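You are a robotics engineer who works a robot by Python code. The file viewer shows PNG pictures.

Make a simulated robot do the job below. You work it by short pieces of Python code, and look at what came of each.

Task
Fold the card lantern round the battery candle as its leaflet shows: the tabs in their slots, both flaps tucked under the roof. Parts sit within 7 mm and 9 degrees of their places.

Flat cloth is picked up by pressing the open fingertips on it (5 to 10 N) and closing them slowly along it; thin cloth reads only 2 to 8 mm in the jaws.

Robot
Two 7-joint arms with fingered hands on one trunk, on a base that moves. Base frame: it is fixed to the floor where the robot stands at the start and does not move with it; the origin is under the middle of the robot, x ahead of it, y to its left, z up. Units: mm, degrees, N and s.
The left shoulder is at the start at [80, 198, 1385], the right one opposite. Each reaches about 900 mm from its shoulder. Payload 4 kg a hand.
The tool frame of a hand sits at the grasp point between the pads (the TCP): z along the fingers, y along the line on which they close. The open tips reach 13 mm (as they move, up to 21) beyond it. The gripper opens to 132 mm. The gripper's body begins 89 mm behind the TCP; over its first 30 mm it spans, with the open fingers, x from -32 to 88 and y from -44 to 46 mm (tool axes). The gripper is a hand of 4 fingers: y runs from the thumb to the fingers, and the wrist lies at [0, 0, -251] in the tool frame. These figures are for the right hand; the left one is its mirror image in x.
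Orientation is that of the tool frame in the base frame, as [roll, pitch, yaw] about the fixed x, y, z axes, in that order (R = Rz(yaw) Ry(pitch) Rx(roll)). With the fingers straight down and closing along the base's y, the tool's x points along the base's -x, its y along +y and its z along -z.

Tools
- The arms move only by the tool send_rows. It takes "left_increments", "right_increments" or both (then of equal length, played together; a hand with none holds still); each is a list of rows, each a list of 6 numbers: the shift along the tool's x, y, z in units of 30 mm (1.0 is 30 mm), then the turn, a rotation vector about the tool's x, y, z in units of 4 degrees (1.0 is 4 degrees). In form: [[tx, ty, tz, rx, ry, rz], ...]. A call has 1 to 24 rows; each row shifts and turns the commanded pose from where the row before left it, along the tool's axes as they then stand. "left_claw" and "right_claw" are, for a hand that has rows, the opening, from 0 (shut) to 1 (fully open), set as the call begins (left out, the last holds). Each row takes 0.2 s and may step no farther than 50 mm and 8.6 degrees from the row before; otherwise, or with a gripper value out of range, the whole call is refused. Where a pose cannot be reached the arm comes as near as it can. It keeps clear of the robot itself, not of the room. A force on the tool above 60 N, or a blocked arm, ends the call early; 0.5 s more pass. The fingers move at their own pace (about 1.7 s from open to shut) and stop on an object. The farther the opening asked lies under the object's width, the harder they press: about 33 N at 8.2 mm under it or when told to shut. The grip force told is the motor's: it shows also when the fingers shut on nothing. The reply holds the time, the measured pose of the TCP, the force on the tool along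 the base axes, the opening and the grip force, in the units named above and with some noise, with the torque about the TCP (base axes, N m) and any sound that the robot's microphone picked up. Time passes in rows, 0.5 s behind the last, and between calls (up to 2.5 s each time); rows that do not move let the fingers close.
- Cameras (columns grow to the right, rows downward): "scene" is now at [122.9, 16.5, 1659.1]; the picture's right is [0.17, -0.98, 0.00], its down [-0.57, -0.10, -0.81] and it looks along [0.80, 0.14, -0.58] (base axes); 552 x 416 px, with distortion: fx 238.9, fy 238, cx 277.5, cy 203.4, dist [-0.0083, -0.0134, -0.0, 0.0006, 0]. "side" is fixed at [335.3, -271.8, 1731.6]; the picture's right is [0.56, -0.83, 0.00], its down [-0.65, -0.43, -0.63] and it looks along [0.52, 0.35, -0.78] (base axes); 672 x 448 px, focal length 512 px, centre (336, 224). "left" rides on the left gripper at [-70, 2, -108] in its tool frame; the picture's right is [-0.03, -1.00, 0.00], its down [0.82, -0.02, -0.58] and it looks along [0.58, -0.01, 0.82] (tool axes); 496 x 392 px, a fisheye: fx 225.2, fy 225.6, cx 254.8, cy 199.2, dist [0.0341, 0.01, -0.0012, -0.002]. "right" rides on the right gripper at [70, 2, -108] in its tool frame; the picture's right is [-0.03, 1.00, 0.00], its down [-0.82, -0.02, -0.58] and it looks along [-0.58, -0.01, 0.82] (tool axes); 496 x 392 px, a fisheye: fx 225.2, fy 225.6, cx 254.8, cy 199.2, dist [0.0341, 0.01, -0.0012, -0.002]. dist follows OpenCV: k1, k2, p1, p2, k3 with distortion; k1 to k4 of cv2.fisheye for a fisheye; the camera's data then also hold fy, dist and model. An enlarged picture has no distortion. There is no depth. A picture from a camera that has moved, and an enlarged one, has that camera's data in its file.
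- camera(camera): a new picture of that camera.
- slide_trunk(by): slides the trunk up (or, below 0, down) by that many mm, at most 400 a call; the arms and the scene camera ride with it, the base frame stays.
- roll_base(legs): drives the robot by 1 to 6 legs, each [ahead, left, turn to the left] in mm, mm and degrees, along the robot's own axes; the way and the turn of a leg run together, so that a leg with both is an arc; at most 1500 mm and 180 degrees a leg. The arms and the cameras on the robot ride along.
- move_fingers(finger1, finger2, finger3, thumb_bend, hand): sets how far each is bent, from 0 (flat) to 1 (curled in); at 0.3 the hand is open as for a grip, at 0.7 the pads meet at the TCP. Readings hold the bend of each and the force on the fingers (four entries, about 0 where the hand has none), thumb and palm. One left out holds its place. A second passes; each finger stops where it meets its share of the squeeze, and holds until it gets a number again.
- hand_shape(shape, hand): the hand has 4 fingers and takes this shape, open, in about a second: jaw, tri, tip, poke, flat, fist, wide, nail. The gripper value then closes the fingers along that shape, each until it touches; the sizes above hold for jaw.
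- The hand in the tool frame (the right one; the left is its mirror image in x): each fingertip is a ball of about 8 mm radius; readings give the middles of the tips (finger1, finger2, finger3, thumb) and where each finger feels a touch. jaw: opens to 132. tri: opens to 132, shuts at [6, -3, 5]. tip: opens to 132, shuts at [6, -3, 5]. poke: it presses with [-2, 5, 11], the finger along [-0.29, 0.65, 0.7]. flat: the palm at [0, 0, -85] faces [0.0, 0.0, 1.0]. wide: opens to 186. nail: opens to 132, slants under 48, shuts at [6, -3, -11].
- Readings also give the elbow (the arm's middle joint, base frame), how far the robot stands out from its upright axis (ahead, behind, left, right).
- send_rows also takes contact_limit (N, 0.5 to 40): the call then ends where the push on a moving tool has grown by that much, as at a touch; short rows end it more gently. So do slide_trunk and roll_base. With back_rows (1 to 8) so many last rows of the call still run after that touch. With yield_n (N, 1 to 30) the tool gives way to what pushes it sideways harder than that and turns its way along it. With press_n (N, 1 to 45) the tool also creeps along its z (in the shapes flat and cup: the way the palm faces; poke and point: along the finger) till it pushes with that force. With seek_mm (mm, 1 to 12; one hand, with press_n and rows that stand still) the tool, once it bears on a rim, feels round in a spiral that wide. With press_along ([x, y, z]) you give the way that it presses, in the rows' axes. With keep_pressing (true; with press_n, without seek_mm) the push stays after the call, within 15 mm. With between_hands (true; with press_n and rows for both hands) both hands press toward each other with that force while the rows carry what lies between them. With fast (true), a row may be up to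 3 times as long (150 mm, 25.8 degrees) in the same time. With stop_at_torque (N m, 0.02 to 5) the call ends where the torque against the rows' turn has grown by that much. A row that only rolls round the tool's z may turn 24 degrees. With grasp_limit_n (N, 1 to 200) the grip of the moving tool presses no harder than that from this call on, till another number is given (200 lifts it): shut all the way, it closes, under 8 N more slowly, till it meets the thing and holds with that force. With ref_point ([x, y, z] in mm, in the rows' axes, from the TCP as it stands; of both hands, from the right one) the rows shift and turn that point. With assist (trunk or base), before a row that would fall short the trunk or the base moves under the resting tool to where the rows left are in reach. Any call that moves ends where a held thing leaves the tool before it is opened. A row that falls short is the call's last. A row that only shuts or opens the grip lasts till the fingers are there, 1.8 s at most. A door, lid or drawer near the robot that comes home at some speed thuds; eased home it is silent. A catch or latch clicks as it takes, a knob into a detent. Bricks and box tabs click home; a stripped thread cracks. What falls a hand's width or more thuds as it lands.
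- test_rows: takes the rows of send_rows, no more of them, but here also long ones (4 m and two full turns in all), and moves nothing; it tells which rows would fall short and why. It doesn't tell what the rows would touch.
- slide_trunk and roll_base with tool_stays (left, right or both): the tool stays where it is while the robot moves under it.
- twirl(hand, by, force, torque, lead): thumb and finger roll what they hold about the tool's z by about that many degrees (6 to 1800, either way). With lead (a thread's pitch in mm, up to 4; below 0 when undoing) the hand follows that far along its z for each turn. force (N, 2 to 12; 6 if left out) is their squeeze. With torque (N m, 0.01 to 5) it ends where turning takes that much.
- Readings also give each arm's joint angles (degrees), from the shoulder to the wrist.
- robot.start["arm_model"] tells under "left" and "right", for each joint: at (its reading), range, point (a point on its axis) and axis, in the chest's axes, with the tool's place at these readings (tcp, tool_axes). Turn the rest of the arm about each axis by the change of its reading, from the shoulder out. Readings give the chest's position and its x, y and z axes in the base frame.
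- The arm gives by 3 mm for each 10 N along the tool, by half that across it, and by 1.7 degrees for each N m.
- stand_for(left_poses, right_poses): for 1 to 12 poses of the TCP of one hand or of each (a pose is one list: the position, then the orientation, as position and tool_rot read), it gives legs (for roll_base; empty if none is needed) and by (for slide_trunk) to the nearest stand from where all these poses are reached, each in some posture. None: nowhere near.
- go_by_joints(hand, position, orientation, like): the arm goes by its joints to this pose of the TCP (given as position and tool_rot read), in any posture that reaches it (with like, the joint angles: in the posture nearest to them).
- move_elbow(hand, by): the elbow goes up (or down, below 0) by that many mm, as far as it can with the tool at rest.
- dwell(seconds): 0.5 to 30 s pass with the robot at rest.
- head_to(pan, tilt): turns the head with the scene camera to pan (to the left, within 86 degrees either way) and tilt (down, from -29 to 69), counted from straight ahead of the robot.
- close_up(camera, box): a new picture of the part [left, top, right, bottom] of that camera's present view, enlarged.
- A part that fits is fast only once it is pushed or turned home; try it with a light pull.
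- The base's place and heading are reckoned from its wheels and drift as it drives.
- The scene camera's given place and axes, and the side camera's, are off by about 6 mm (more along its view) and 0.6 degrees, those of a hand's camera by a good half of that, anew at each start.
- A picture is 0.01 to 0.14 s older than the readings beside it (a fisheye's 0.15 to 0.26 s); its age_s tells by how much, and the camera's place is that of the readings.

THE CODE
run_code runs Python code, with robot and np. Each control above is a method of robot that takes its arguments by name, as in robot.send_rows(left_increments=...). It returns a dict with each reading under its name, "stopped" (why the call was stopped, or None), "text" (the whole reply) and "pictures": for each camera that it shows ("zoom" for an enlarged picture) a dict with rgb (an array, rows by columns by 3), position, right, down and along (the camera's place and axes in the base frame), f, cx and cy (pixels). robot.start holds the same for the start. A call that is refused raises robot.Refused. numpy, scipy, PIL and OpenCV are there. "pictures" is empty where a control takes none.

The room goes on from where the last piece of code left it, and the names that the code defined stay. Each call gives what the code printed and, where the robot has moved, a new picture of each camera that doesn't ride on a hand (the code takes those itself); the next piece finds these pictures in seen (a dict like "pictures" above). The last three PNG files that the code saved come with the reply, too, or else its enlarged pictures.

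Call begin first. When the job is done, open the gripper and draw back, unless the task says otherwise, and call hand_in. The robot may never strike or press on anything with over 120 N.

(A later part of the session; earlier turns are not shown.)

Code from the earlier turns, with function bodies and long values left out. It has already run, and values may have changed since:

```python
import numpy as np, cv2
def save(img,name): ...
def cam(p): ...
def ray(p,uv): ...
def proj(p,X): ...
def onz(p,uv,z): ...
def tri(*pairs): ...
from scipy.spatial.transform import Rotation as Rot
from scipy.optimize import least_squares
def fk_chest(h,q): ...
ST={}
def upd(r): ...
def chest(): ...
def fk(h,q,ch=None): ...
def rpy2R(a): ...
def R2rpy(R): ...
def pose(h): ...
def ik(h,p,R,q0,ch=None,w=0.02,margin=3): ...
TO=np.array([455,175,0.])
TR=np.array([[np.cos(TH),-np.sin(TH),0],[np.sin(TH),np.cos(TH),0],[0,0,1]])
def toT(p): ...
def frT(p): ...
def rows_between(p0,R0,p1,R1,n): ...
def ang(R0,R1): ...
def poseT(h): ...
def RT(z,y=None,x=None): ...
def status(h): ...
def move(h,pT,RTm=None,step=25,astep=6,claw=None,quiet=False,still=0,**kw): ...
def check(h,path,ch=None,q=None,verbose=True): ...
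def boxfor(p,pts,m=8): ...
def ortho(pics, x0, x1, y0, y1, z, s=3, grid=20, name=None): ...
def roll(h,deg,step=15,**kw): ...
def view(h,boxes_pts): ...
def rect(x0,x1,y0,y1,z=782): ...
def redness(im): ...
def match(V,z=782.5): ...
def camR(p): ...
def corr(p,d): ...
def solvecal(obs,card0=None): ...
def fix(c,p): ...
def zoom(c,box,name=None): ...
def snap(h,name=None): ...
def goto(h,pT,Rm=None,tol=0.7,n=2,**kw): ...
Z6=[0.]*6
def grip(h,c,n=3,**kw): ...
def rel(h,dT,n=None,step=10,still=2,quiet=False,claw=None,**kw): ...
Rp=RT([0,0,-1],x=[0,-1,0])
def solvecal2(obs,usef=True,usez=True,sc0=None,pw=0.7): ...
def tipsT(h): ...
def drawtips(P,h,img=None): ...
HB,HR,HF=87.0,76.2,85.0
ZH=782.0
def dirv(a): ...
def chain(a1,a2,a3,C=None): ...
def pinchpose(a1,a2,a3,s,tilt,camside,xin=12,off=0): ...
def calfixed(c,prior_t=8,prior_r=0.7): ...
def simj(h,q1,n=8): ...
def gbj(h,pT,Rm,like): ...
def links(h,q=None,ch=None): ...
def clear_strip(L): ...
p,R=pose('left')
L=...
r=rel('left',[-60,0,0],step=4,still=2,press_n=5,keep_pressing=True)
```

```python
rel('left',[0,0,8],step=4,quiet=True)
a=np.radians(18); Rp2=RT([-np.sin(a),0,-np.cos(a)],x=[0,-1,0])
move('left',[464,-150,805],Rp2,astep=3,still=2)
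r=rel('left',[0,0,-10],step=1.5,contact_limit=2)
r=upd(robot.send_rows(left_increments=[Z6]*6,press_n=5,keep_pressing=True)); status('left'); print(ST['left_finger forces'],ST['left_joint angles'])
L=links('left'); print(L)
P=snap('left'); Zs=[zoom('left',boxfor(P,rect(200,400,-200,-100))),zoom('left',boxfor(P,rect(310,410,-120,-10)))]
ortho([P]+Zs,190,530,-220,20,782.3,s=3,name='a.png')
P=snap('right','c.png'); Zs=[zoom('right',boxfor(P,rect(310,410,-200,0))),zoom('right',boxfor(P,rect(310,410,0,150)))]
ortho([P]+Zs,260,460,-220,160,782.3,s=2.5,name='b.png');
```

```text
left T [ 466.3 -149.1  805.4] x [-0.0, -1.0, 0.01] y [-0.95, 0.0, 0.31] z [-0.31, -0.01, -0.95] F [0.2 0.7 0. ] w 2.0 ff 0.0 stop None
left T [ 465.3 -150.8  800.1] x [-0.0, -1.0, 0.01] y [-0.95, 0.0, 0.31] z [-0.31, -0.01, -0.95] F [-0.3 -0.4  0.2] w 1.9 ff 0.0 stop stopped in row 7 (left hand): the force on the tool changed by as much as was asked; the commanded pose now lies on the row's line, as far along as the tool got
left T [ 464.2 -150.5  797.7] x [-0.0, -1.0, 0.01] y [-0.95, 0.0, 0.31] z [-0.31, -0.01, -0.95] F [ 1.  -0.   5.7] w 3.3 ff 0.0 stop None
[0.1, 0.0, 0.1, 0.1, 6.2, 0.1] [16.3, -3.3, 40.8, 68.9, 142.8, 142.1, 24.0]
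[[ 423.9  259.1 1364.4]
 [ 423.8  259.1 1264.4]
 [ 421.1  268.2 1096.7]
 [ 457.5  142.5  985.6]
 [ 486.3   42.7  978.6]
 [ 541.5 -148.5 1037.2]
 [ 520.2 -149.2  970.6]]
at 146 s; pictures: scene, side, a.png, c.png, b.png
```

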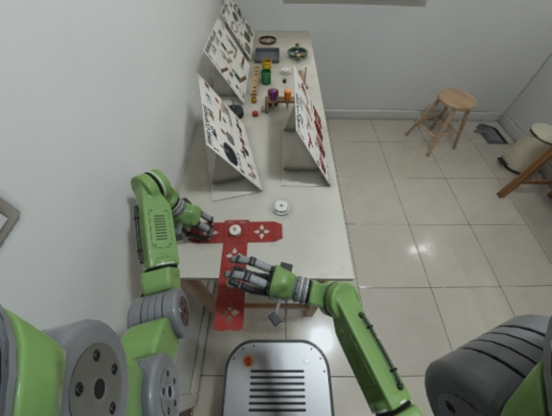

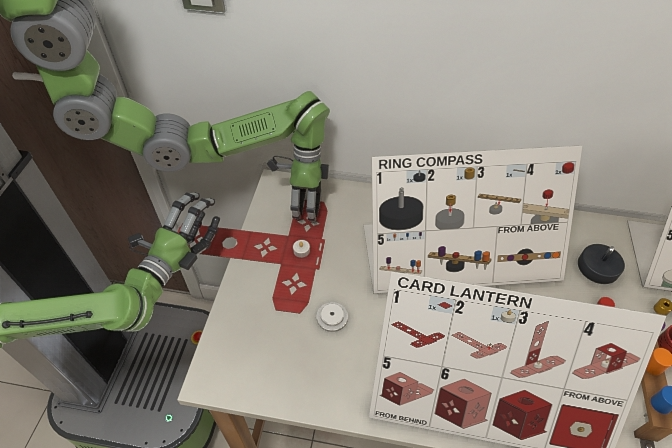

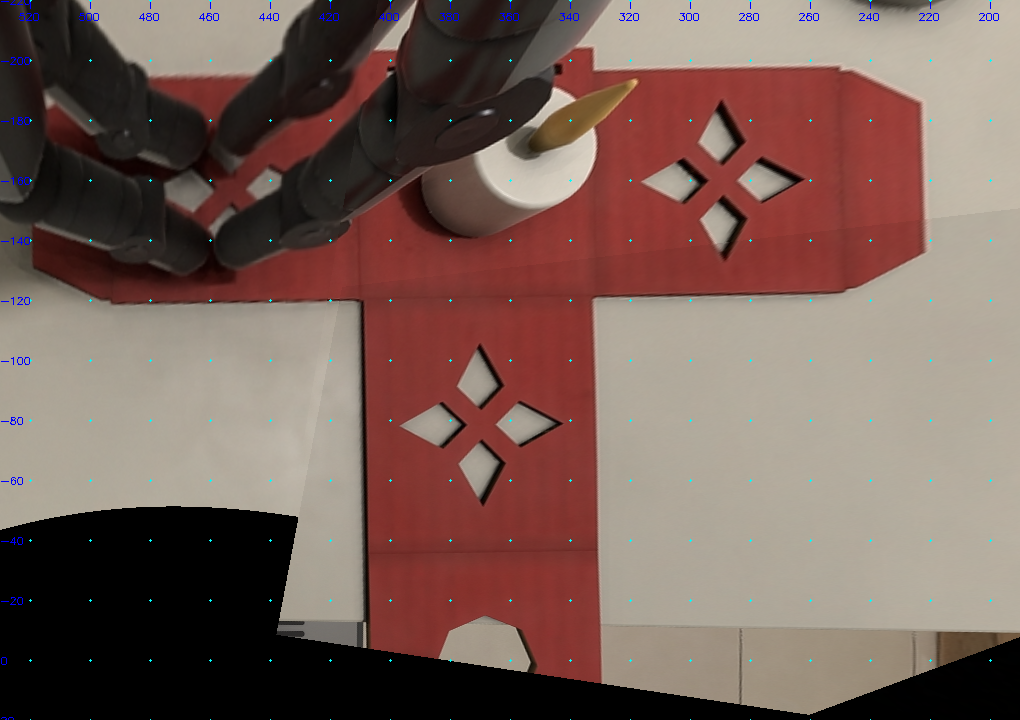

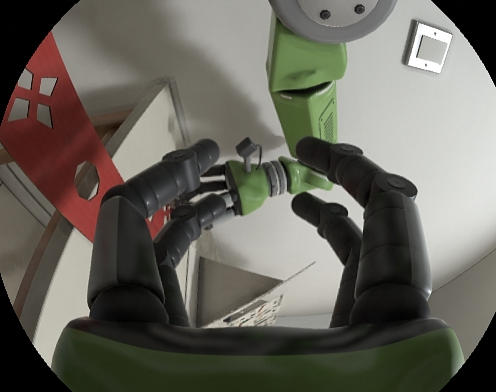

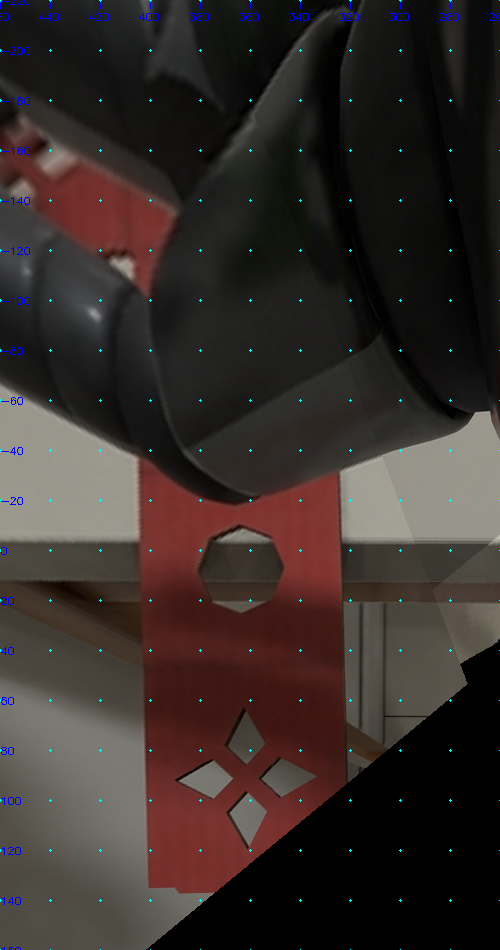

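```python
r=upd(robot.send_rows(left_increments=[[0,0,0,0,0.6/4,0]]+[Z6]*5,press_n=6,keep_pressing=True)); status('left'); print(ST['left_finger forces'],np.round(poseT('left')[1][:,0],3).tolist())
CARDR=dict(c=np.array([366.7,-156.2,0]),th=1.1)
def Rz(d): return Rot.from_euler('z',d,degrees=True).as_matrix()
def c2T(p,C=None): C=C or CARDR; return Rz(C['th'])@np.array(p,float)+C['c']
def T2c(p,C=None): C=C or CARDR; return (np.array(p,float)-C['c'])@Rz(C['th'])
def chain(a1,a2,a3):
    h0=np.array([0,38.6,ZH]); h1=h0+HB*dirv(a1); h2=h1+HR*dirv(a1+a2); h3=h2+HF*dirv(a1+a2+a3)
    return h0,h1,h2,h3
def pinchpose(a1,a2,a3,s,tilt,camside,xin=12,off=0):
    h0,h1,h2,h3=chain(a1,a2,a3); A=a1+a2+a3; t=dirv(A); n=dirv(A+90)
    p=h2+s*t+off*n; p[0]=-38.8+xin
    b=np.radians(tilt); z=np.cos(b)*np.array([1,0,0])+np.sin(b)*t
    return c2T(p),Rz(CARDR['th'])@RT(z,x=camside*t)
ph1=[pinchpose(0,0,0,43,0,1,xin=-25)]+[pinchpose(a,0,0,43,0,1) for a in (0,30,60,90,110)]
o=check('right',ph1)
```

```text
left T [ 463.9 -150.6  799.1] x [0.01, -1.0, 0.02] y [-0.95, -0.0, 0.3] z [-0.3, -0.02, -0.95] F [ 1.  -1.   5.6] w 2.1 ff 0.1 stop None
[0.0, 0.0, 0.1, 0.1, 5.6, 0.0] [0.007, -1.0, 0.016]
[298.  87. 782.] err 0.0 [  -6.  -32.   23.   72.  125. -103.  -84.] elbow [ 20. 338. 950.] wrist [ 47.  83. 782.]
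[335.  88. 782.] err 0.0 [-18. -31.  23.  72. 124. -90. -90.] elbow [  7. 330. 948.] wrist [ 84.  83. 782.]
[336.  60. 885.] err 0.0 [-16. -41.  38.  84. 119. -91. -42.] elbow [  6. 341. 968.] wrist [ 84.  56. 885.]
[337. -15. 961.] err 0.0 [-12. -36.  50.  80. 118. -95.   3.] elbow [ 24. 281. 974.] wrist [ 86. -20. 961.]
[ 339. -118.  988.] err 0.0 [ -9. -16.  52.  61. 119. -99.  37.] elbow [ 41. 181. 988.] wrist [  88. -123.  988.]
[ 341. -189.  976.] err 0.0 [  -8.    2.   45.   44.  121. -100.   52.] elbow [  49.  109. 1008.] wrist [  89. -193.  976.]
at 147 s; pictures: scene, side
```

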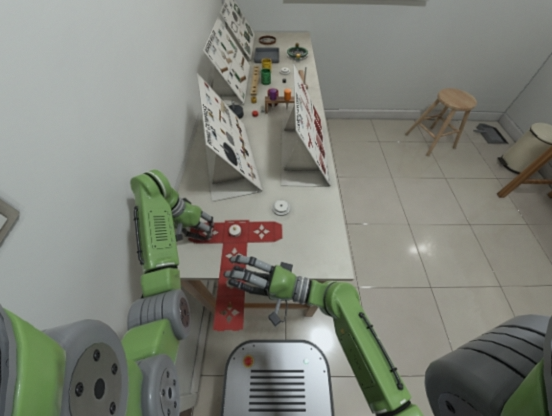

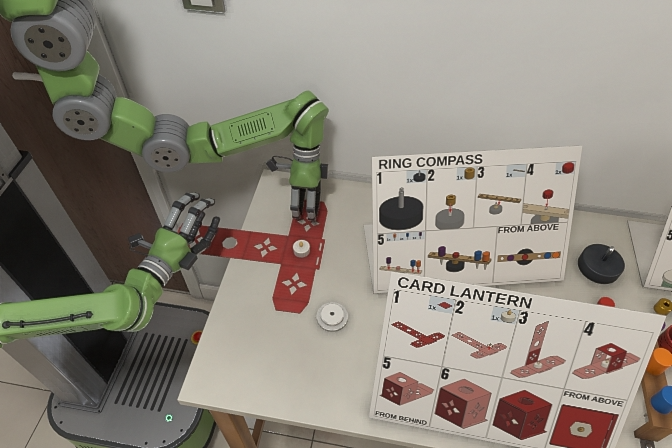

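```python
rel('left',[0,0,7],step=4,quiet=True)
Rp3=Rz(1)@Rp2
goto('left',[474,-157.5,805],Rp3,astep=2)
r=rel('left',[0,0,-10],step=1.5,contact_limit=2)
r=upd(robot.send_rows(left_increments=[Z6]*6,press_n=7,keep_pressing=True)); status('left'); print(ST['left_finger forces'],np.round(poseT('left')[1][:,0],3).tolist())
for i in range(3):
    ff=ST['left_finger forces']
    if min(ff[2],ff[4])>1.5: break
    s=-0.4 if ff[4]>ff[2] else 0.4
    r=upd(robot.send_rows(left_increments=[[0,0,0,0,s/4,0]]+[Z6]*4,press_n=7,keep_pressing=True)); print(ST['left_finger forces'],np.round(poseT('left')[1][:,0],3).tolist())
p,R=pinchpose(0,0,0,43,0,1,xin=-28)
move('right',[p[0],p[1],900],R,claw=0.2,quiet=True)
goto('right',p,R)
print(ST['right_joint angles'])
snap('right','a.png'); snap('left','b.png');
```

```text
left T [ 474.2 -157.   804.7] x [0.02, -1.0, -0.01] y [-0.95, -0.02, 0.31] z [-0.31, -0.0, -0.95] F [-0.9  0.1  0. ] w 2.7 ff 0.1 stop None
left T [ 474.3 -157.8  799.5] x [0.02, -1.0, -0.01] y [-0.95, -0.02, 0.31] z [-0.31, -0.0, -0.95] F [0.7 0.  0.6] w 2.7 ff 0.1 stop stopped in row 7 (left hand): the force on the tool changed by as much as was asked; the commanded pose now lies on the row's line, as far along as the tool got
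left T [ 473.4 -158.2  797.5] x [0.02, -1.0, -0.0] y [-0.95, -0.02, 0.3] z [-0.3, -0.0, -0.95] F [2.7 1.3 8.5] w 2.5 ff 0.3 stop None
[0.1, 0.0, 1.1, 0.0, 7.4, 0.1] [0.019, -1.0, -0.003]
[0.0, 0.1, 0.0, 0.1, 7.6, 0.0] [0.019, -1.0, -0.005]
[0.0, 0.0, 0.3, 0.1, 6.0, 0.1] [0.01, -1.0, -0.014]
[0.1, 0.1, 0.6, 0.0, 6.6, 0.1] [0.007, -1.0, -0.023]
right T [293.9  87.3 782.3] x [-0.02, 1.0, -0.0] y [-0.0, 0.0, 1.0] z [1.0, 0.02, 0.0] F [-0.4 -0.1  0.1] w 26.0 ff 0.1 stop None
[-4.9, -31.8, 22.7, 73.0, 124.5, -104.6, -83.4]
at 163 s; pictures: scene, side, a.png, b.png
```

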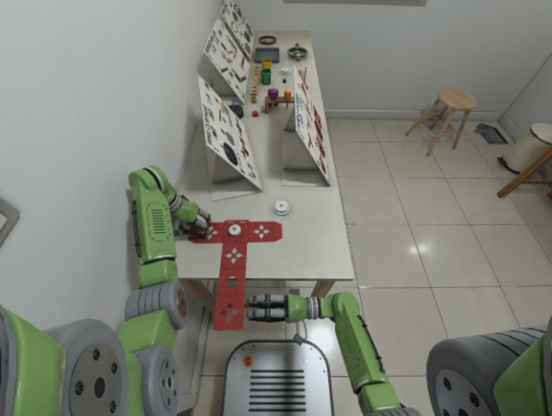

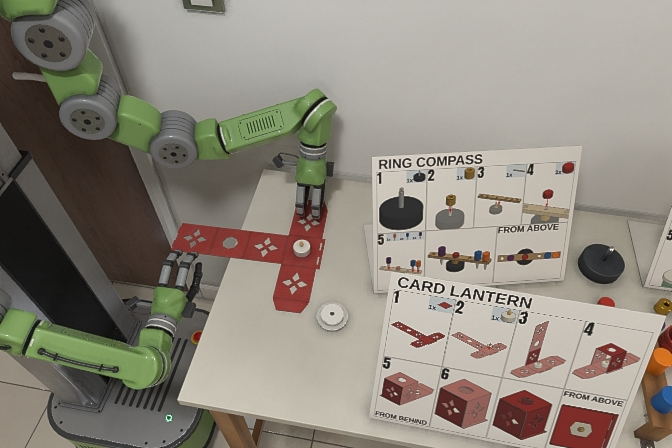

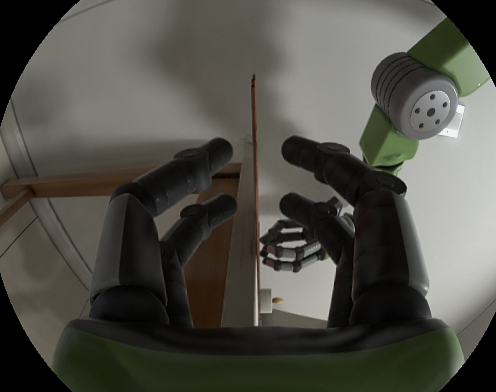

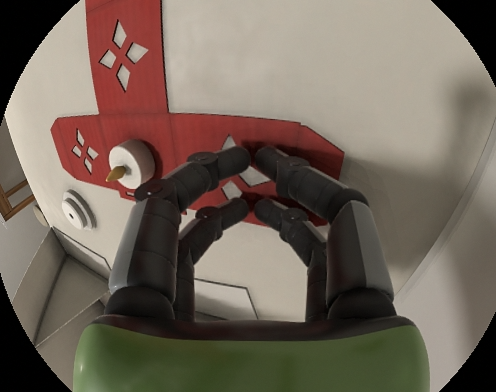

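```python
r=upd(robot.dwell(seconds=0.5)); status('left'); print(tipsT('left'),ST['left_finger forces'],ST['left_torque']); print([l for l in r['text'].split('\n') if 'touch' in l])
r=upd(robot.send_rows(left_increments=[[0,0,0,0,-1/4,0]]+[Z6]*4,press_n=7,keep_pressing=True)); print(ST['left_finger forces'],np.round(poseT('left')[1][:,0],3).tolist()); print(tipsT('left'))
zoom('right',[225,205,345,295],'a.png'); zoom('left',[180,120,330,240],'b.png');
```

```text
left T [ 473.6 -158.3  798.2] x [0.01, -1.0, -0.02] y [-0.95, -0.01, 0.31] z [-0.31, 0.02, -0.95] F [ 1.1 -0.   7.3] w 2.7 ff 0.0 stop None
[[ 463.6 -139.8  796.6]
 [ 463.9 -176.4  795. ]
 [ 481.1 -176.3  790.4]
 [ 480.4 -139.1  791.1]] [0.0, 0.0, 3.0, 0.0, 3.9, 0.1] [0.0, -0.07, 0.03]
['left_touch: [-, -, [22.2, -8.2, 14.6], [-13.6, -10.5, 14.0]]']
[0.0, 0.1, 2.6, 0.0, 4.2, 0.0] [0.002, -0.999, -0.033]
[[ 464.  -139.5  796.8]
 [ 464.1 -176.   794.6]
 [ 481.3 -176.1  790.1]
 [ 480.9 -141.   790.8]]
at 165 s; pictures: scene, side, a.png, b.png
```

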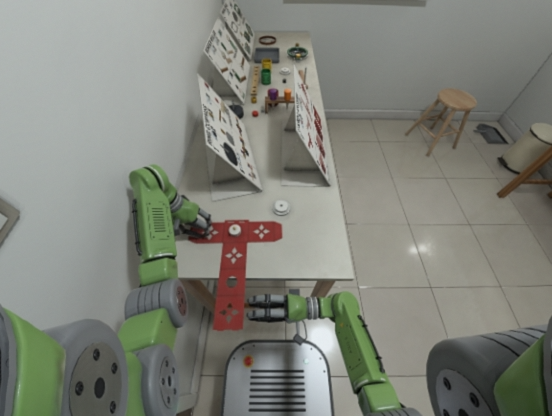

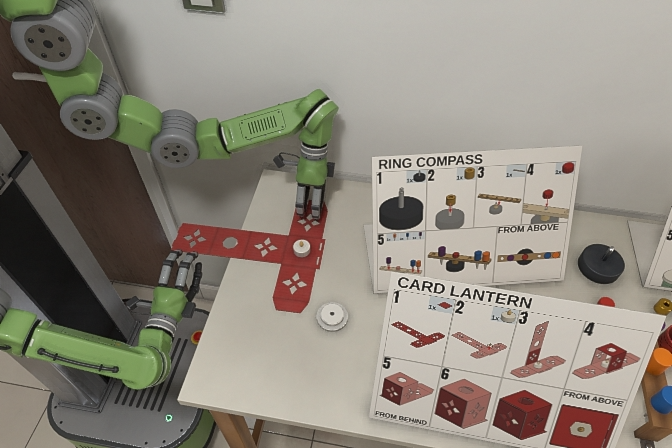

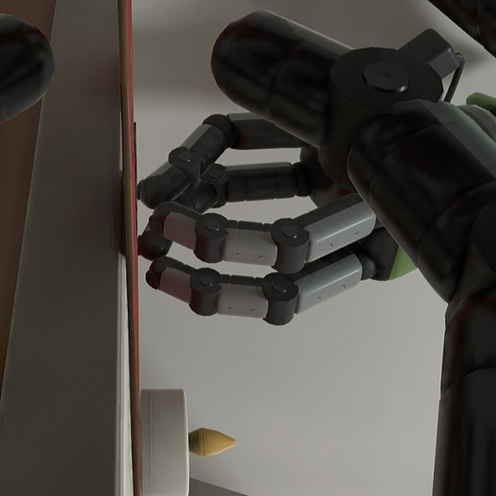

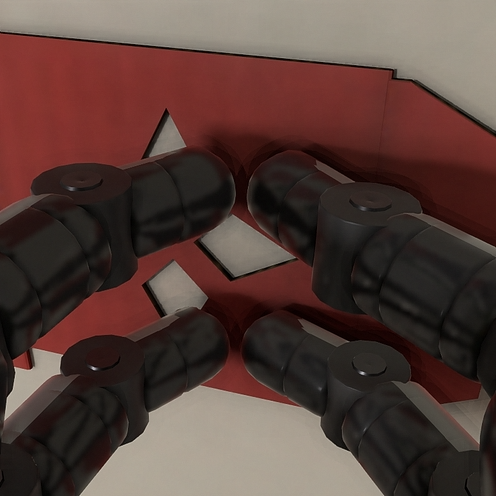

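```python
def follow(h,poses,still=2,claw=None,sync=True,quiet=False,**kw):
    p,R=poseT(h) if sync else poses[0]
    rows=[]
    for p1,R1 in (poses if sync else poses[1:]):
        rv=Rot.from_matrix(R.T@R1).as_rotvec()
        n=int(max(1,np.ceil(np.linalg.norm(p1-p)/45),np.ceil(np.degrees(np.linalg.norm(rv))/8)))
        rows+=rows_between(p,R,p1,R1,n); p,R=p1,R1
    rows+=[Z6]*still
    for i in range(0,len(rows),24):
        a={h+'_increments':rows[i:i+24]}
        if claw is not None: a[h+'_claw']=claw
        r=upd(robot.send_rows(**a,**kw)); snd(r)
        if r['stopped']: break
    if not quiet or r['stopped']: status(h)
    return r
def snd(r):
    for l in r['text'].split('\n'):
        if any(w in l.lower() for w in('sound','click','heard','thud','crack','short')): print('  >>',l)
p,R=pinchpose(0,0,0,43,0,1,xin=12)
move('right',p,R,step=8,claw=0.09,still=2)
follow('right',[pinchpose(a,0,0,43,0,1,off=5) for a in np.arange(0,36,2.5)],still=3)
status('left')
snap('right','a.png'); snap('left','b.png'); zoom('side',[150,150,390,330],'c.png');
```

```text
right T [336.5  87.6 784.4] x [-0.03, 1.0, -0.0] y [0.0, 0.0, 1.0] z [1.0, 0.03, -0.0] F [-0.2  0.6  0. ] w 11.9 ff 0.1 stop None
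right T [334.3  47.  904.4] x [-0.01, 0.82, 0.58] y [0.01, -0.57, 0.82] z [1.0, 0.01, 0.0] F [ 0.6 -0.3 -0.5] w 12.2 ff 0.2 stop None
left T [ 473.9 -158.4  798.4] x [0.0, -1.0, -0.03] y [-0.95, -0.01, 0.31] z [-0.31, 0.03, -0.95] F [-1.4 -0.4  7.8] w 2.6 ff 0.0 stop None
at 171 s; pictures: scene, side, a.png, b.png, c.png
```

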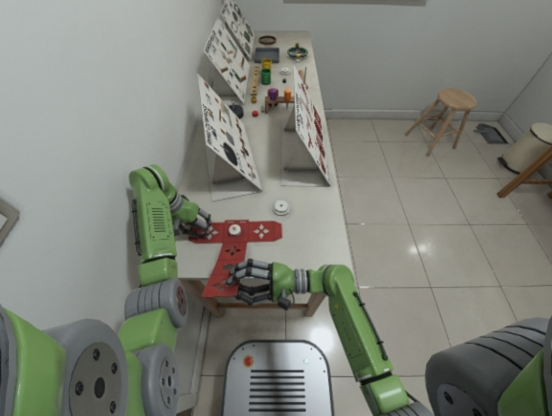

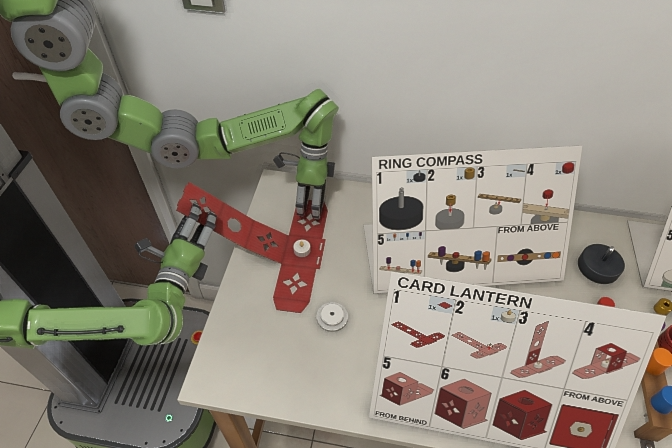

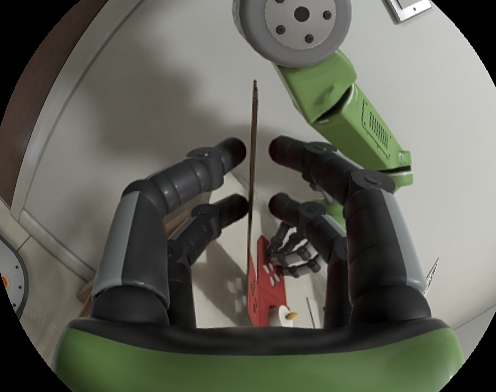

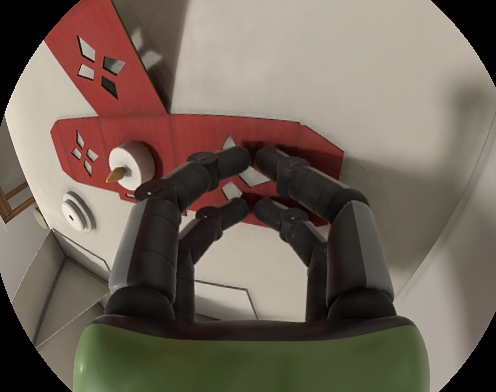

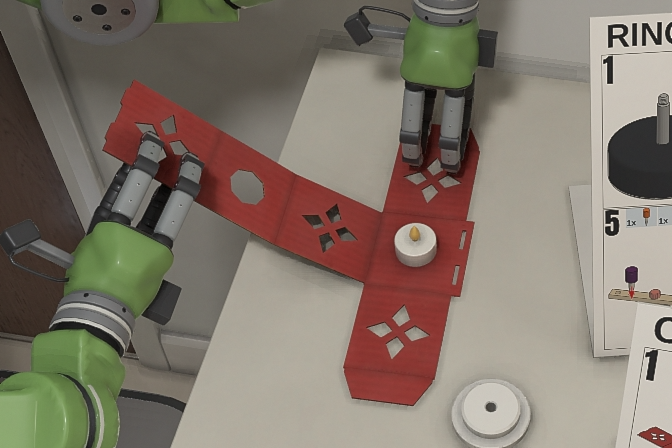

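```python
def diamonds(cu):
    D=[]
    for k in range(4):
        c,s=[(1,0),(0,1),(-1,0),(0,-1)][k]
        pts=[(5.3,0),(13.3,7.8),(27.7,0),(13.3,-7.8),(5.3,0)]
        D.append([(cu+c*a-s*b,s*a+c*b) for a,b in pts])
    return D
W2=38.8
PAN={'back':[[(0,W2),(HB,W2)],[(0,-W2),(HB,-W2)]]+diamonds(43.5),
 'roof':[[(0,W2),(HR,W2)],[(0,-W2),(HR,-W2)],[(38.1+17*np.cos(a),17*np.sin(a)) for a in np.radians(np.arange(0,361,45))]],
 'front':[[(0,W2),(HF,W2),(HF,28.7),(HF+2.5,27),(HF+2.5,11.7),(HF,10),(HF,-10),(HF+2.5,-11.7),(HF+2.5,-27),(HF,-28.7),(HF,-W2),(0,-W2)]]+diamonds(43.5),
 'wing':[[(0,38.5),(85,38.5),(85,37)],[(0,-38.5),(85,-38.5),(85,-37)]]+diamonds(43.2),
 'flap':[[(0,37),(3.5,37),(27,25.7),(27,-25.7),(3.5,-37),(0,-37)]]}
def model(M,creases=False):
    out={}; ex=np.array([1.,0,0]); ey=np.array([0,1.,0]); ez=np.array([0,0,1.])
    def add(nm,key,o,t,w):
        L=[np.array([o+u*t+v*w for u,v in pl]) for pl in PAN[key]]
        if creases: L.append(np.array([o-38*w,o+38*w]))
        out[nm]=L
    h=chain(M['a1'],M['a2'],M['a3']); A=np.cumsum([M['a1'],M['a2'],M['a3']])
    for i,k in enumerate(('back','roof','front')): add(k,k,h[i],dirv(A[i]),ex)
    for s,w,f in((1,'wf','ff'),(-1,'wn','fn')):
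        o=np.array([40.4*s,0,ZH]); d=lambda a: s*ex*np.cos(np.radians(a))+ez*np.sin(np.radians(a))
        add(w,'wing',o,d(M[w]),ey); add(f,'flap',o+85*d(M[w]),d(M[w]+M[f]),ey)
    out['base']=[np.array([[x,y,ZH] for x,y in pl]) for pl in [[(41,-38.5),(41,-46.3),(-41,-46.3),(-41,-38.5)]]+[[(s*8.8,-37),(s*29.8,-37),(s*29.8,-40.7),(s*8.8,-40.7),(s*8.8,-37)] for s in(1,-1)]]
    R=Rz(M['th']); c=np.array([M['x'],M['y'],M.get('dz',0)])
    return {k:[pl@R.T+c for pl in v] for k,v in out.items()}
def dens(pl,ds=2.5):
    o=[]
    for a,b in zip(pl[:-1],pl[1:]):
        n=max(1,int(np.ceil(np.linalg.norm(b-a)/ds))); o+=[a+(b-a)*(i+.5)/n for i in range(n)]
    return np.array(o)
def T2W(X): return np.asarray(X)@TR.T+TO
def overlay(P,M,name=None,parts=None):
    im=np.ascontiguousarray(P['rgb'].copy())
    for k,L in model(M,True).items():
        if parts and k not in parts: continue
        for pl in L:
            uv=proj(P,T2W(np.vstack([pl[:1],dens(pl,6),pl[-1:]]) if 'dist' in P else pl))
            if np.abs(uv).max()<5000: cv2.polylines(im,[np.round(uv*8).astype(np.int32)],False,(0,255,255),1,cv2.LINE_AA,3)
    if name: save(im,name)
    return im
from scipy import ndimage as ndi
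def edgedt(P):
    f=cv2.GaussianBlur(P['rgb'].astype(np.float32),(0,0),0.8); m=((f[...,0]-f[...,1])/(f[...,0]+f[...,1]+8)>0.2)
    return np.where(m,ndi.distance_transform_edt(m)-0.5,-(ndi.distance_transform_edt(~m)-0.5))
def fit(Ps,M,keys,parts=None,scales=(8,3,1.2)):
    DT=[edgedt(P) for P in Ps]; M=dict(M)
    def res(x):
        m=model({**M,**dict(zip(keys,x))}); X=T2W(np.vstack([dens(pl) for k,L in m.items() if not parts or k in parts for pl in L])); o=[]
        for P,D in zip(Ps,DT):
            uv=proj(P,X); o.append(ndi.map_coordinates(D,[uv[:,1],uv[:,0]],order=1,mode='constant',cval=30))
        return np.concatenate(o)
    x=np.array([M[k] for k in keys],float)
    for s in scales: x=least_squares(res,x,loss='cauchy',f_scale=s,diff_step=None,x_scale=1,max_nfev=30,jac=lambda x:np.stack([(res(x+0.2*e)-res(x-0.2*e))/0.4 for e in np.eye(len(x))],1)).x
    M.update({k:round(float(v),1) for k,v in zip(keys,x)}); print({k:M[k] for k in keys},'inl %.2f'%np.mean(np.abs(res(x))<1.5)); return M
def dens(pl,ds=2.5):
    o=[]
    for a,b in zip(pl[:-1],pl[1:]):
        n=max(1,int(np.ceil(np.linalg.norm(b-a)/ds-0.013))); o.append(a+(b-a)*((np.arange(n)+.5)/n)[:,None])
    return np.vstack(o)
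def zbox(c,M,parts=None,m=10,name=None):
    P=snap(c); X=np.vstack([pl for k,L in model(M).items() if not parts or k in parts for pl in L]); return zoom(c,boxfor(P,X,m),name)
M=dict(x=371,y=-159.5,th=1.0,a1=32,a2=5,a3=0,wf=0,ff=0,wn=0,fn=0)
Za=zbox('side',M); Zb=zbox('scene',M)
M=fit([Za,Zb],M,['x','y','th','a1','a2','a3']); overlay(Za,M,'a.png'); overlay(Zb,M,'b.png');
```

```text
{'x': 368.0, 'y': -162.0, 'th': 1.5, 'a1': 30.9, 'a2': 8.3, 'a3': -0.0} inl 0.82
at 171 s; pictures: a.png, b.png
```

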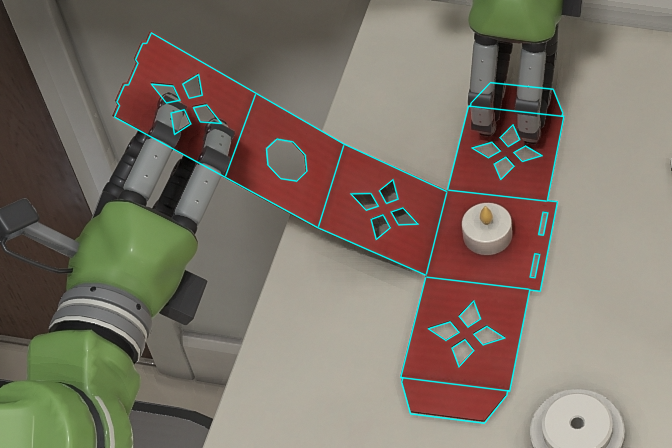

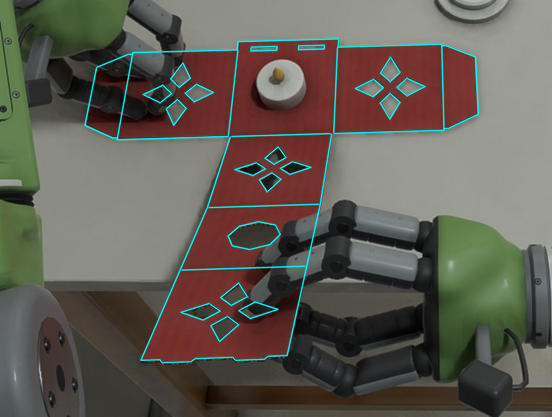

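```python
def look(M,keys,cams=('side','scene'),parts=None,names=('a.png','b.png','c.png'),scales=(8,3,1.2),m=14):
    Zs=[zbox(c,M,parts,m) for c in cams]; M=fit(Zs,M,keys,parts,scales)
    for Z,n in zip(Zs,names): overlay(Z,M,n,parts)
    return M
follow('right',[pinchpose(a,8,0,43,0,1,off=5) for a in np.arange(32,62,3)],still=3)
M.update(a1=58,a2=15); M=look(M,['a1','a2','a3'])
snap('right','c.png'); status('left')
```

```text
right T [337.7 -31.6 966.9] x [-0.01, 0.39, 0.92] y [0.02, -0.92, 0.39] z [1.0, 0.02, 0.0] F [ 0.3  1.4 -0.8] w 11.3 ff 0.1 stop None
{'a1': 58.4, 'a2': 6.7, 'a3': 4.3} inl 0.60
left T [ 473.8 -158.   798.9] x [0.0, -1.0, -0.03] y [-0.95, -0.01, 0.31] z [-0.31, 0.03, -0.95] F [ 0.1 -0.4  7. ] w 2.0 ff 0.2 stop None
at 174 s; pictures: scene, side, a.png, b.png, c.png
```

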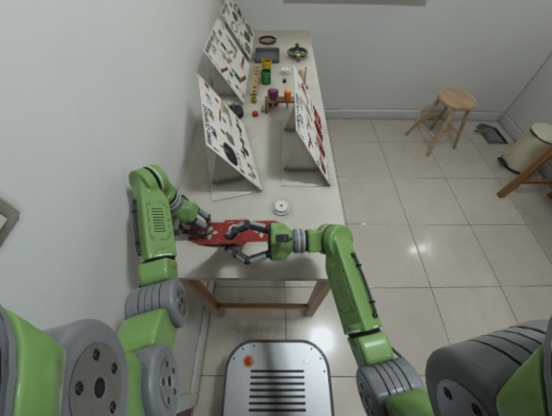

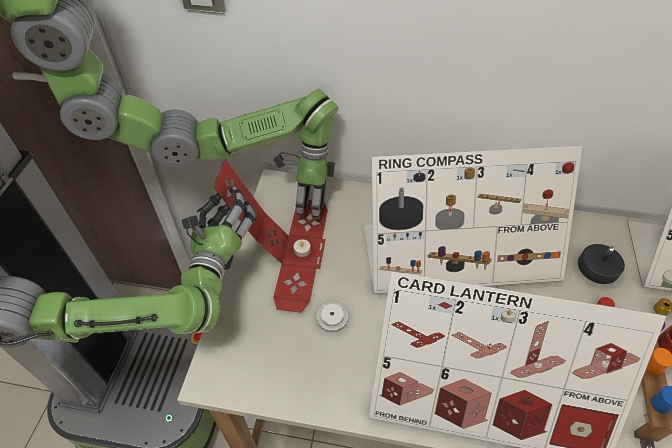

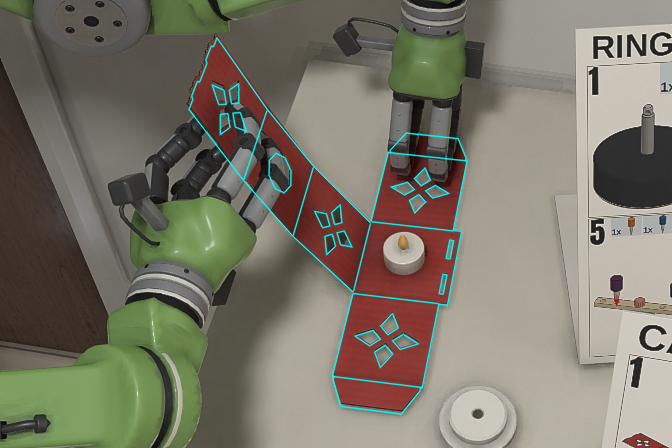

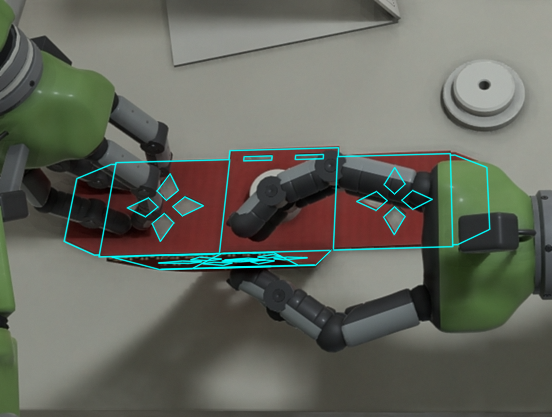

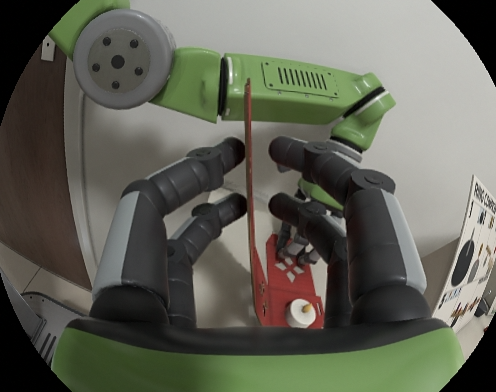

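```python
follow('right',[pinchpose(a,8,0,43,0,1,off=5) for a in np.arange(62,92.1,3)],still=3)
M.update(a1=92,a2=8,a3=0); M=look(M,['a1','a2','a3'],names=('a.png',))
grip('right',0.8,n=8)
M2=dict(M); M2.update(a1=82,a2=2); M=look(M2,['a1','a2','a3'],names=('b.png',))
snap('right','c.png');
```

```text
right T [ 338.6 -146.4  986.2] x [0.0, -0.18, 0.98] y [0.02, -0.98, -0.18] z [1.0, 0.02, 0.0] F [-0.3 -0.2  0.1] w 11.3 ff 0.1 stop None
{'a1': 90.7, 'a2': 9.5, 'a3': -0.4} inl 0.56
right T [ 338.6 -146.4  986. ] x [0.0, -0.18, 0.98] y [0.02, -0.98, -0.18] z [1.0, 0.02, 0.0] F [-0.4 -0.6 -0.5] w 105.0 ff 0.1 stop None
[0.0, 0.0, 0.0, 0.0, 0.1, 0.0] [[18.5, 61.1, 4.5], [-17.9, 59.6, 6.1], [-17.9, -60.9, 6.1], [18.9, -60.3, 4.5]]
{'a1': 80.9, 'a2': 5.4, 'a3': 1.6} inl 0.53
at 180 s; pictures: scene, side, a.png, b.png, c.png
```

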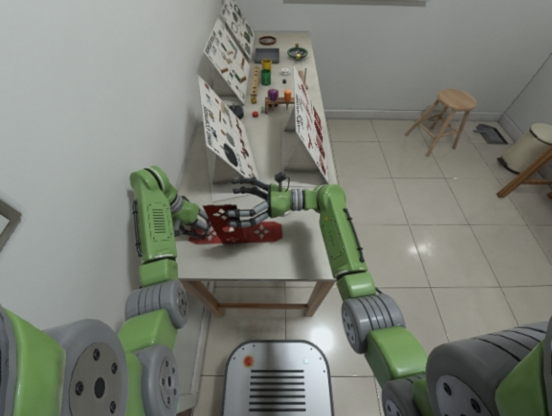

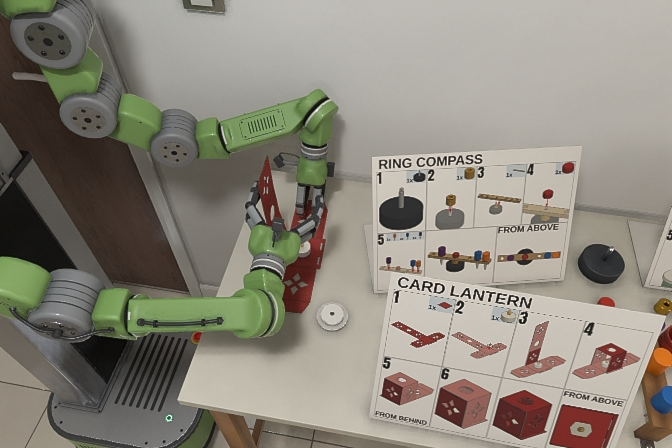

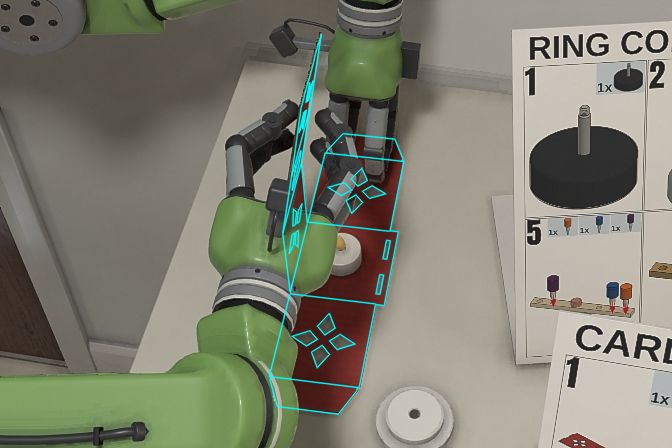

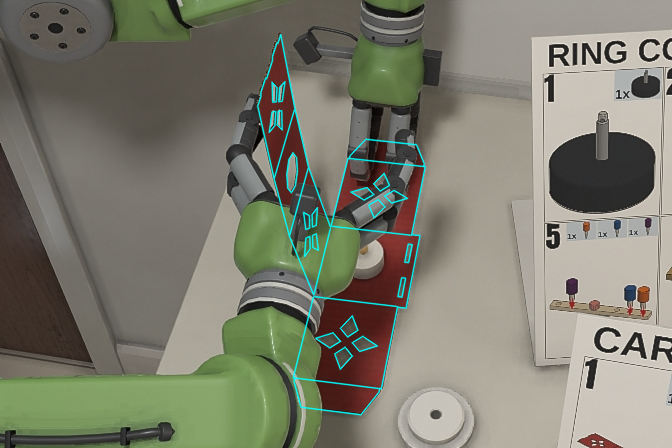

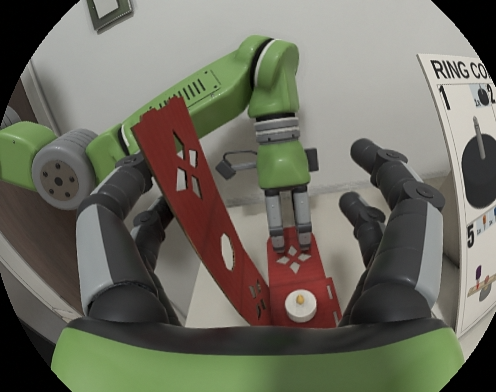

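```python
follow('right',[pinchpose(a,5,0,43,0,1) for a in np.arange(92,69,-3)],still=4)
M2=dict(M); M2.update(a1=72,a2=2,a3=0); M=look(M2,['a1','a2','a3'],names=('b.png',))
snap('right','c.png');
```

```text
right T [341.  -60.6 979.5] x [0.0, 0.24, 0.97] y [0.02, -0.97, 0.24] z [1.0, 0.02, -0.0] F [0.3 0.5 1.1] w 105.0 ff 0.1 stop None
{'a1': 59.3, 'a2': 18.9, 'a3': -5.6} inl 0.52
at 182 s; pictures: scene, side, b.png, c.png
```

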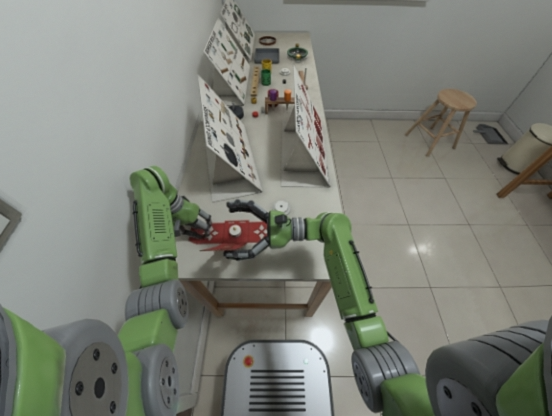

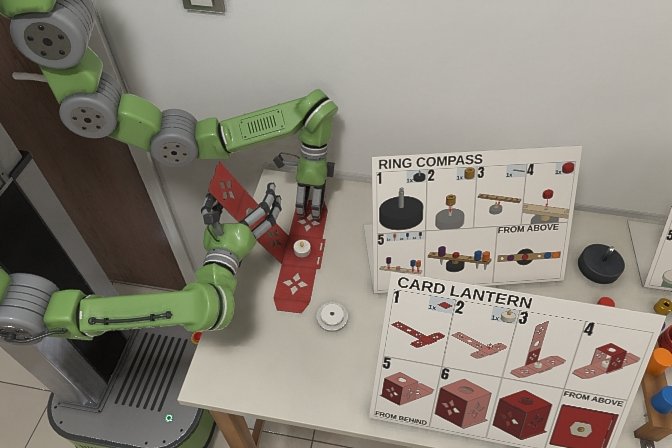

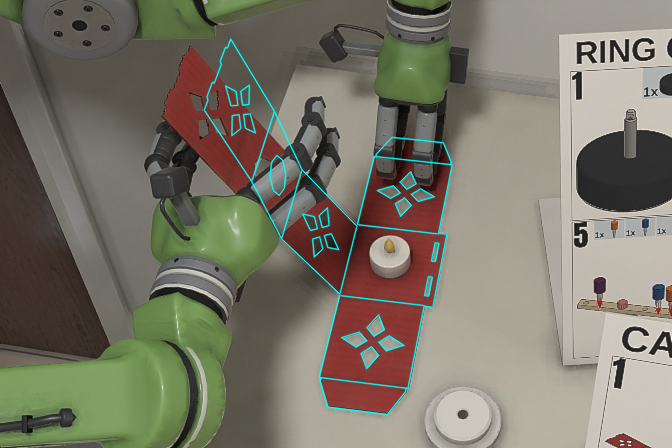

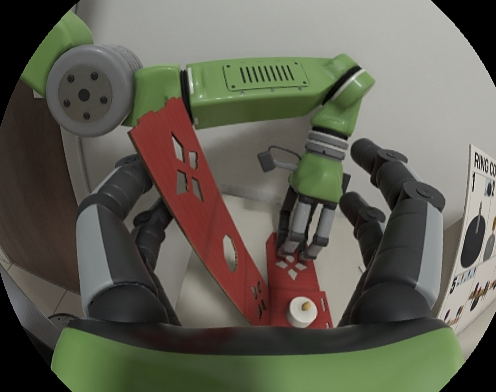

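```python
M.update(a1=60,a2=1,a3=0); M=look(M,['a1','a2','a3'],names=())
follow('right',[pinchpose(a,0,0,43,0,1) for a in np.arange(74,54,-3)],still=4)
M.update(a1=45,a2=1,a3=0); M=look(M,['a1','a2','a3'],names=('b.png',))
snap('right','c.png');
```

```text
{'a1': 59.7, 'a2': 1.2, 'a3': 1.3} inl 0.70
right T [334.3  -3.7 951.8] x [-0.01, 0.56, 0.83] y [0.01, -0.83, 0.56] z [1.0, 0.02, 0.0] F [-0.7 -0.3 -0.4] w 105.0 ff 0.1 stop None
{'a1': 54.1, 'a2': 0.2, 'a3': 2.6} inl 0.71
at 185 s; pictures: scene, side, b.png, c.png
```

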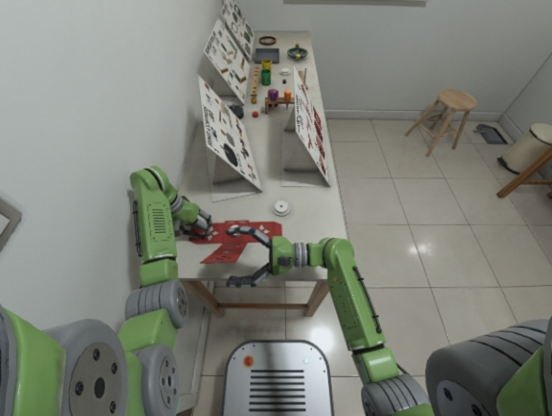

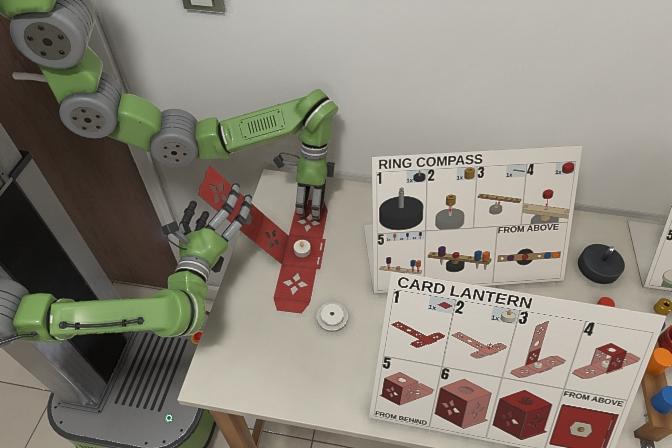

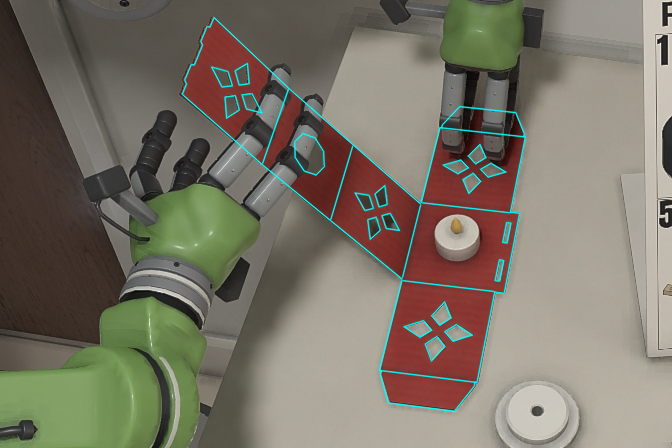

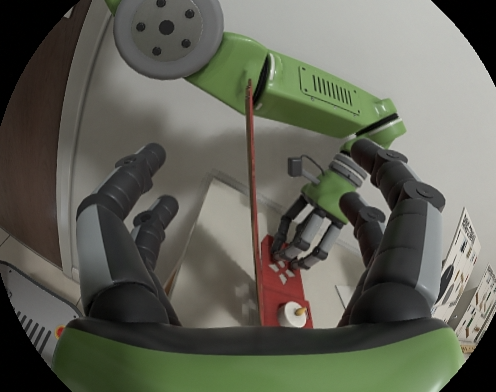

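```python
grip('right',0.09,n=7)
follow('right',[pinchpose(a,min(8,(a-55)*0.3),0,43,0,1,off=5) for a in np.arange(56,119,3.1)],still=3)
M.update(a1=117,a2=9,a3=0); M=look(M,['a1','a2','a3'],names=('a.png',))
snap('right','b.png'); print(ST['right_joint angles'])
follow('right',[pinchpose(a,(a-90)*0.3,0,43,0,1,off=0) for a in np.arange(118,89,-3.1)],still=1)
grip('right',0.7,n=7)
M.update(a1=90,a2=2,a3=0); M=look(M,['a1','a2','a3'],names=())
snap('right','c.png');
```

```text
right T [334.3  -3.7 951.9] x [-0.01, 0.56, 0.83] y [0.01, -0.83, 0.56] z [1.0, 0.02, 0.0] F [-0.1 -0.  -0.6] w 10.9 ff 0.1 stop None
[0.0, 0.0, 0.0, 0.0, 0.0, 0.0] [[18.6, 12.7, 4.9], [-18.2, 14.2, 4.8], [-17.8, -14.5, 5.3], [18.0, -13.7, 6.5]]
right T [ 343.7 -233.   953.3] x [0.01, -0.59, 0.81] y [0.01, -0.81, -0.59] z [1.0, 0.02, -0.0] F [-0.9  0.2  0.8] w 10.9 ff 0.0 stop None
{'a1': 120.1, 'a2': 1.1, 'a3': 5.5} inl 0.37
[-7.5, 17.3, 33.8, 31.2, 121.9, -100.9, 59.5]
right T [ 338.3 -119.7  988.6] x [0.0, -0.0, 1.0] y [0.02, -1.0, -0.0] z [1.0, 0.02, -0.0] F [-0.4  1.1  0.1] w 10.9 ff 0.1 stop None
right T [ 338.2 -119.9  988.6] x [0.0, -0.0, 1.0] y [0.02, -1.0, -0.0] z [1.0, 0.02, -0.0] F [-0.2 -0.2 -0.8] w 91.5 ff 0.1 stop None
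[0.0, 0.0, 0.0, 0.0, 0.0, 0.0] [[17.9, 54.2, 4.5], [-18.5, 54.5, 4.9], [-18.2, -53.8, 4.9], [18.1, -54.3, 5.1]]
{'a1': 90.2, 'a2': -5.6, 'a3': -67.6} inl 0.28
at 198 s; pictures: scene, side, a.png, b.png, c.png
```

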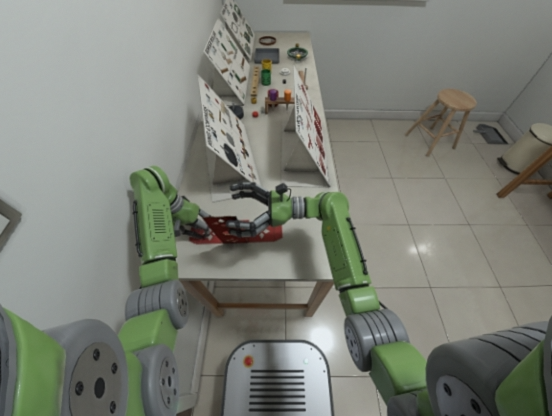

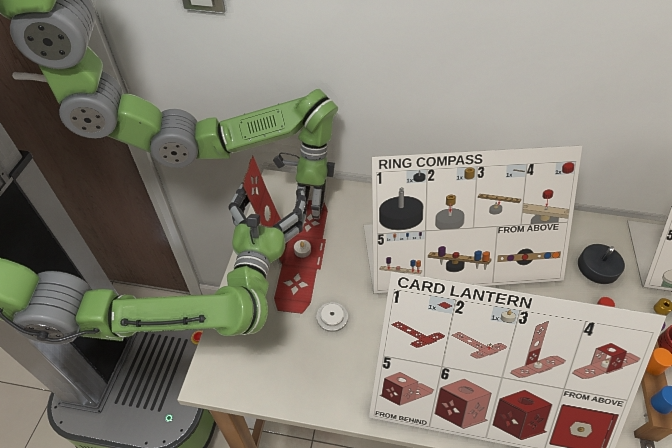

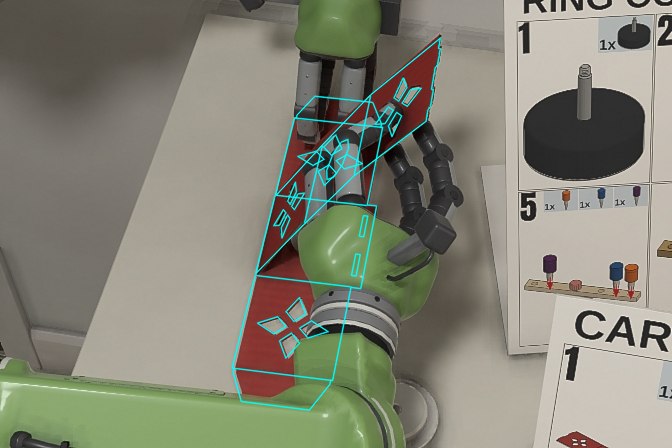

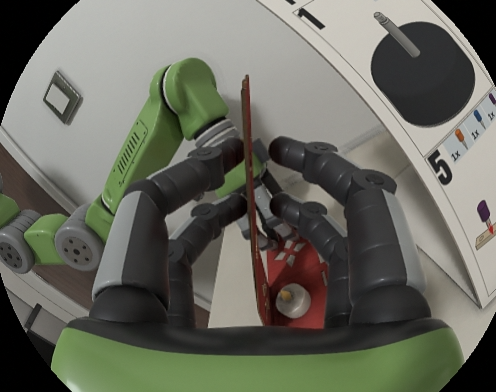

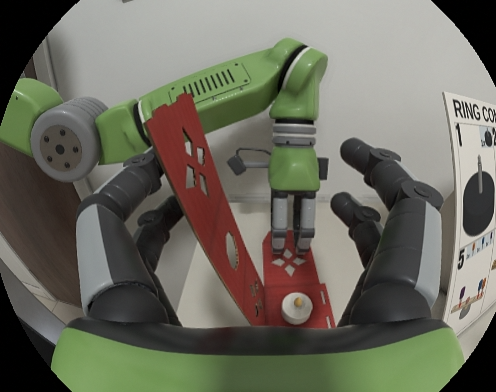

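```python
M.update(a1=77,a2=2,a3=0); M=look(M,['a1','a2','a3'],names=())
follow('right',[pinchpose(a,0,0,43,0,1) for a in np.arange(90,71,-3)],still=5)
M.update(a1=72,a2=1,a3=0); M=look(M,['a1','a2','a3'],names=('b.png',))
Z=snap('right','c.png'); overlay(Z,{**M,'x':366.7,'y':-156.2,'th':1.1},'a.png');
```

```text
{'a1': 77.0, 'a2': 1.3, 'a3': 1.1} inl 0.43
right T [338.5 -52.3 976.7] x [-0.0, 0.3, 0.95] y [0.01, -0.95, 0.3] z [1.0, 0.01, 0.0] F [0.3 0.2 0.3] w 91.5 ff 0.1 stop None
{'a1': 65.2, 'a2': -1.3, 'a3': 34.9} inl 0.42
at 201 s; pictures: scene, side, b.png, c.png, a.png
```

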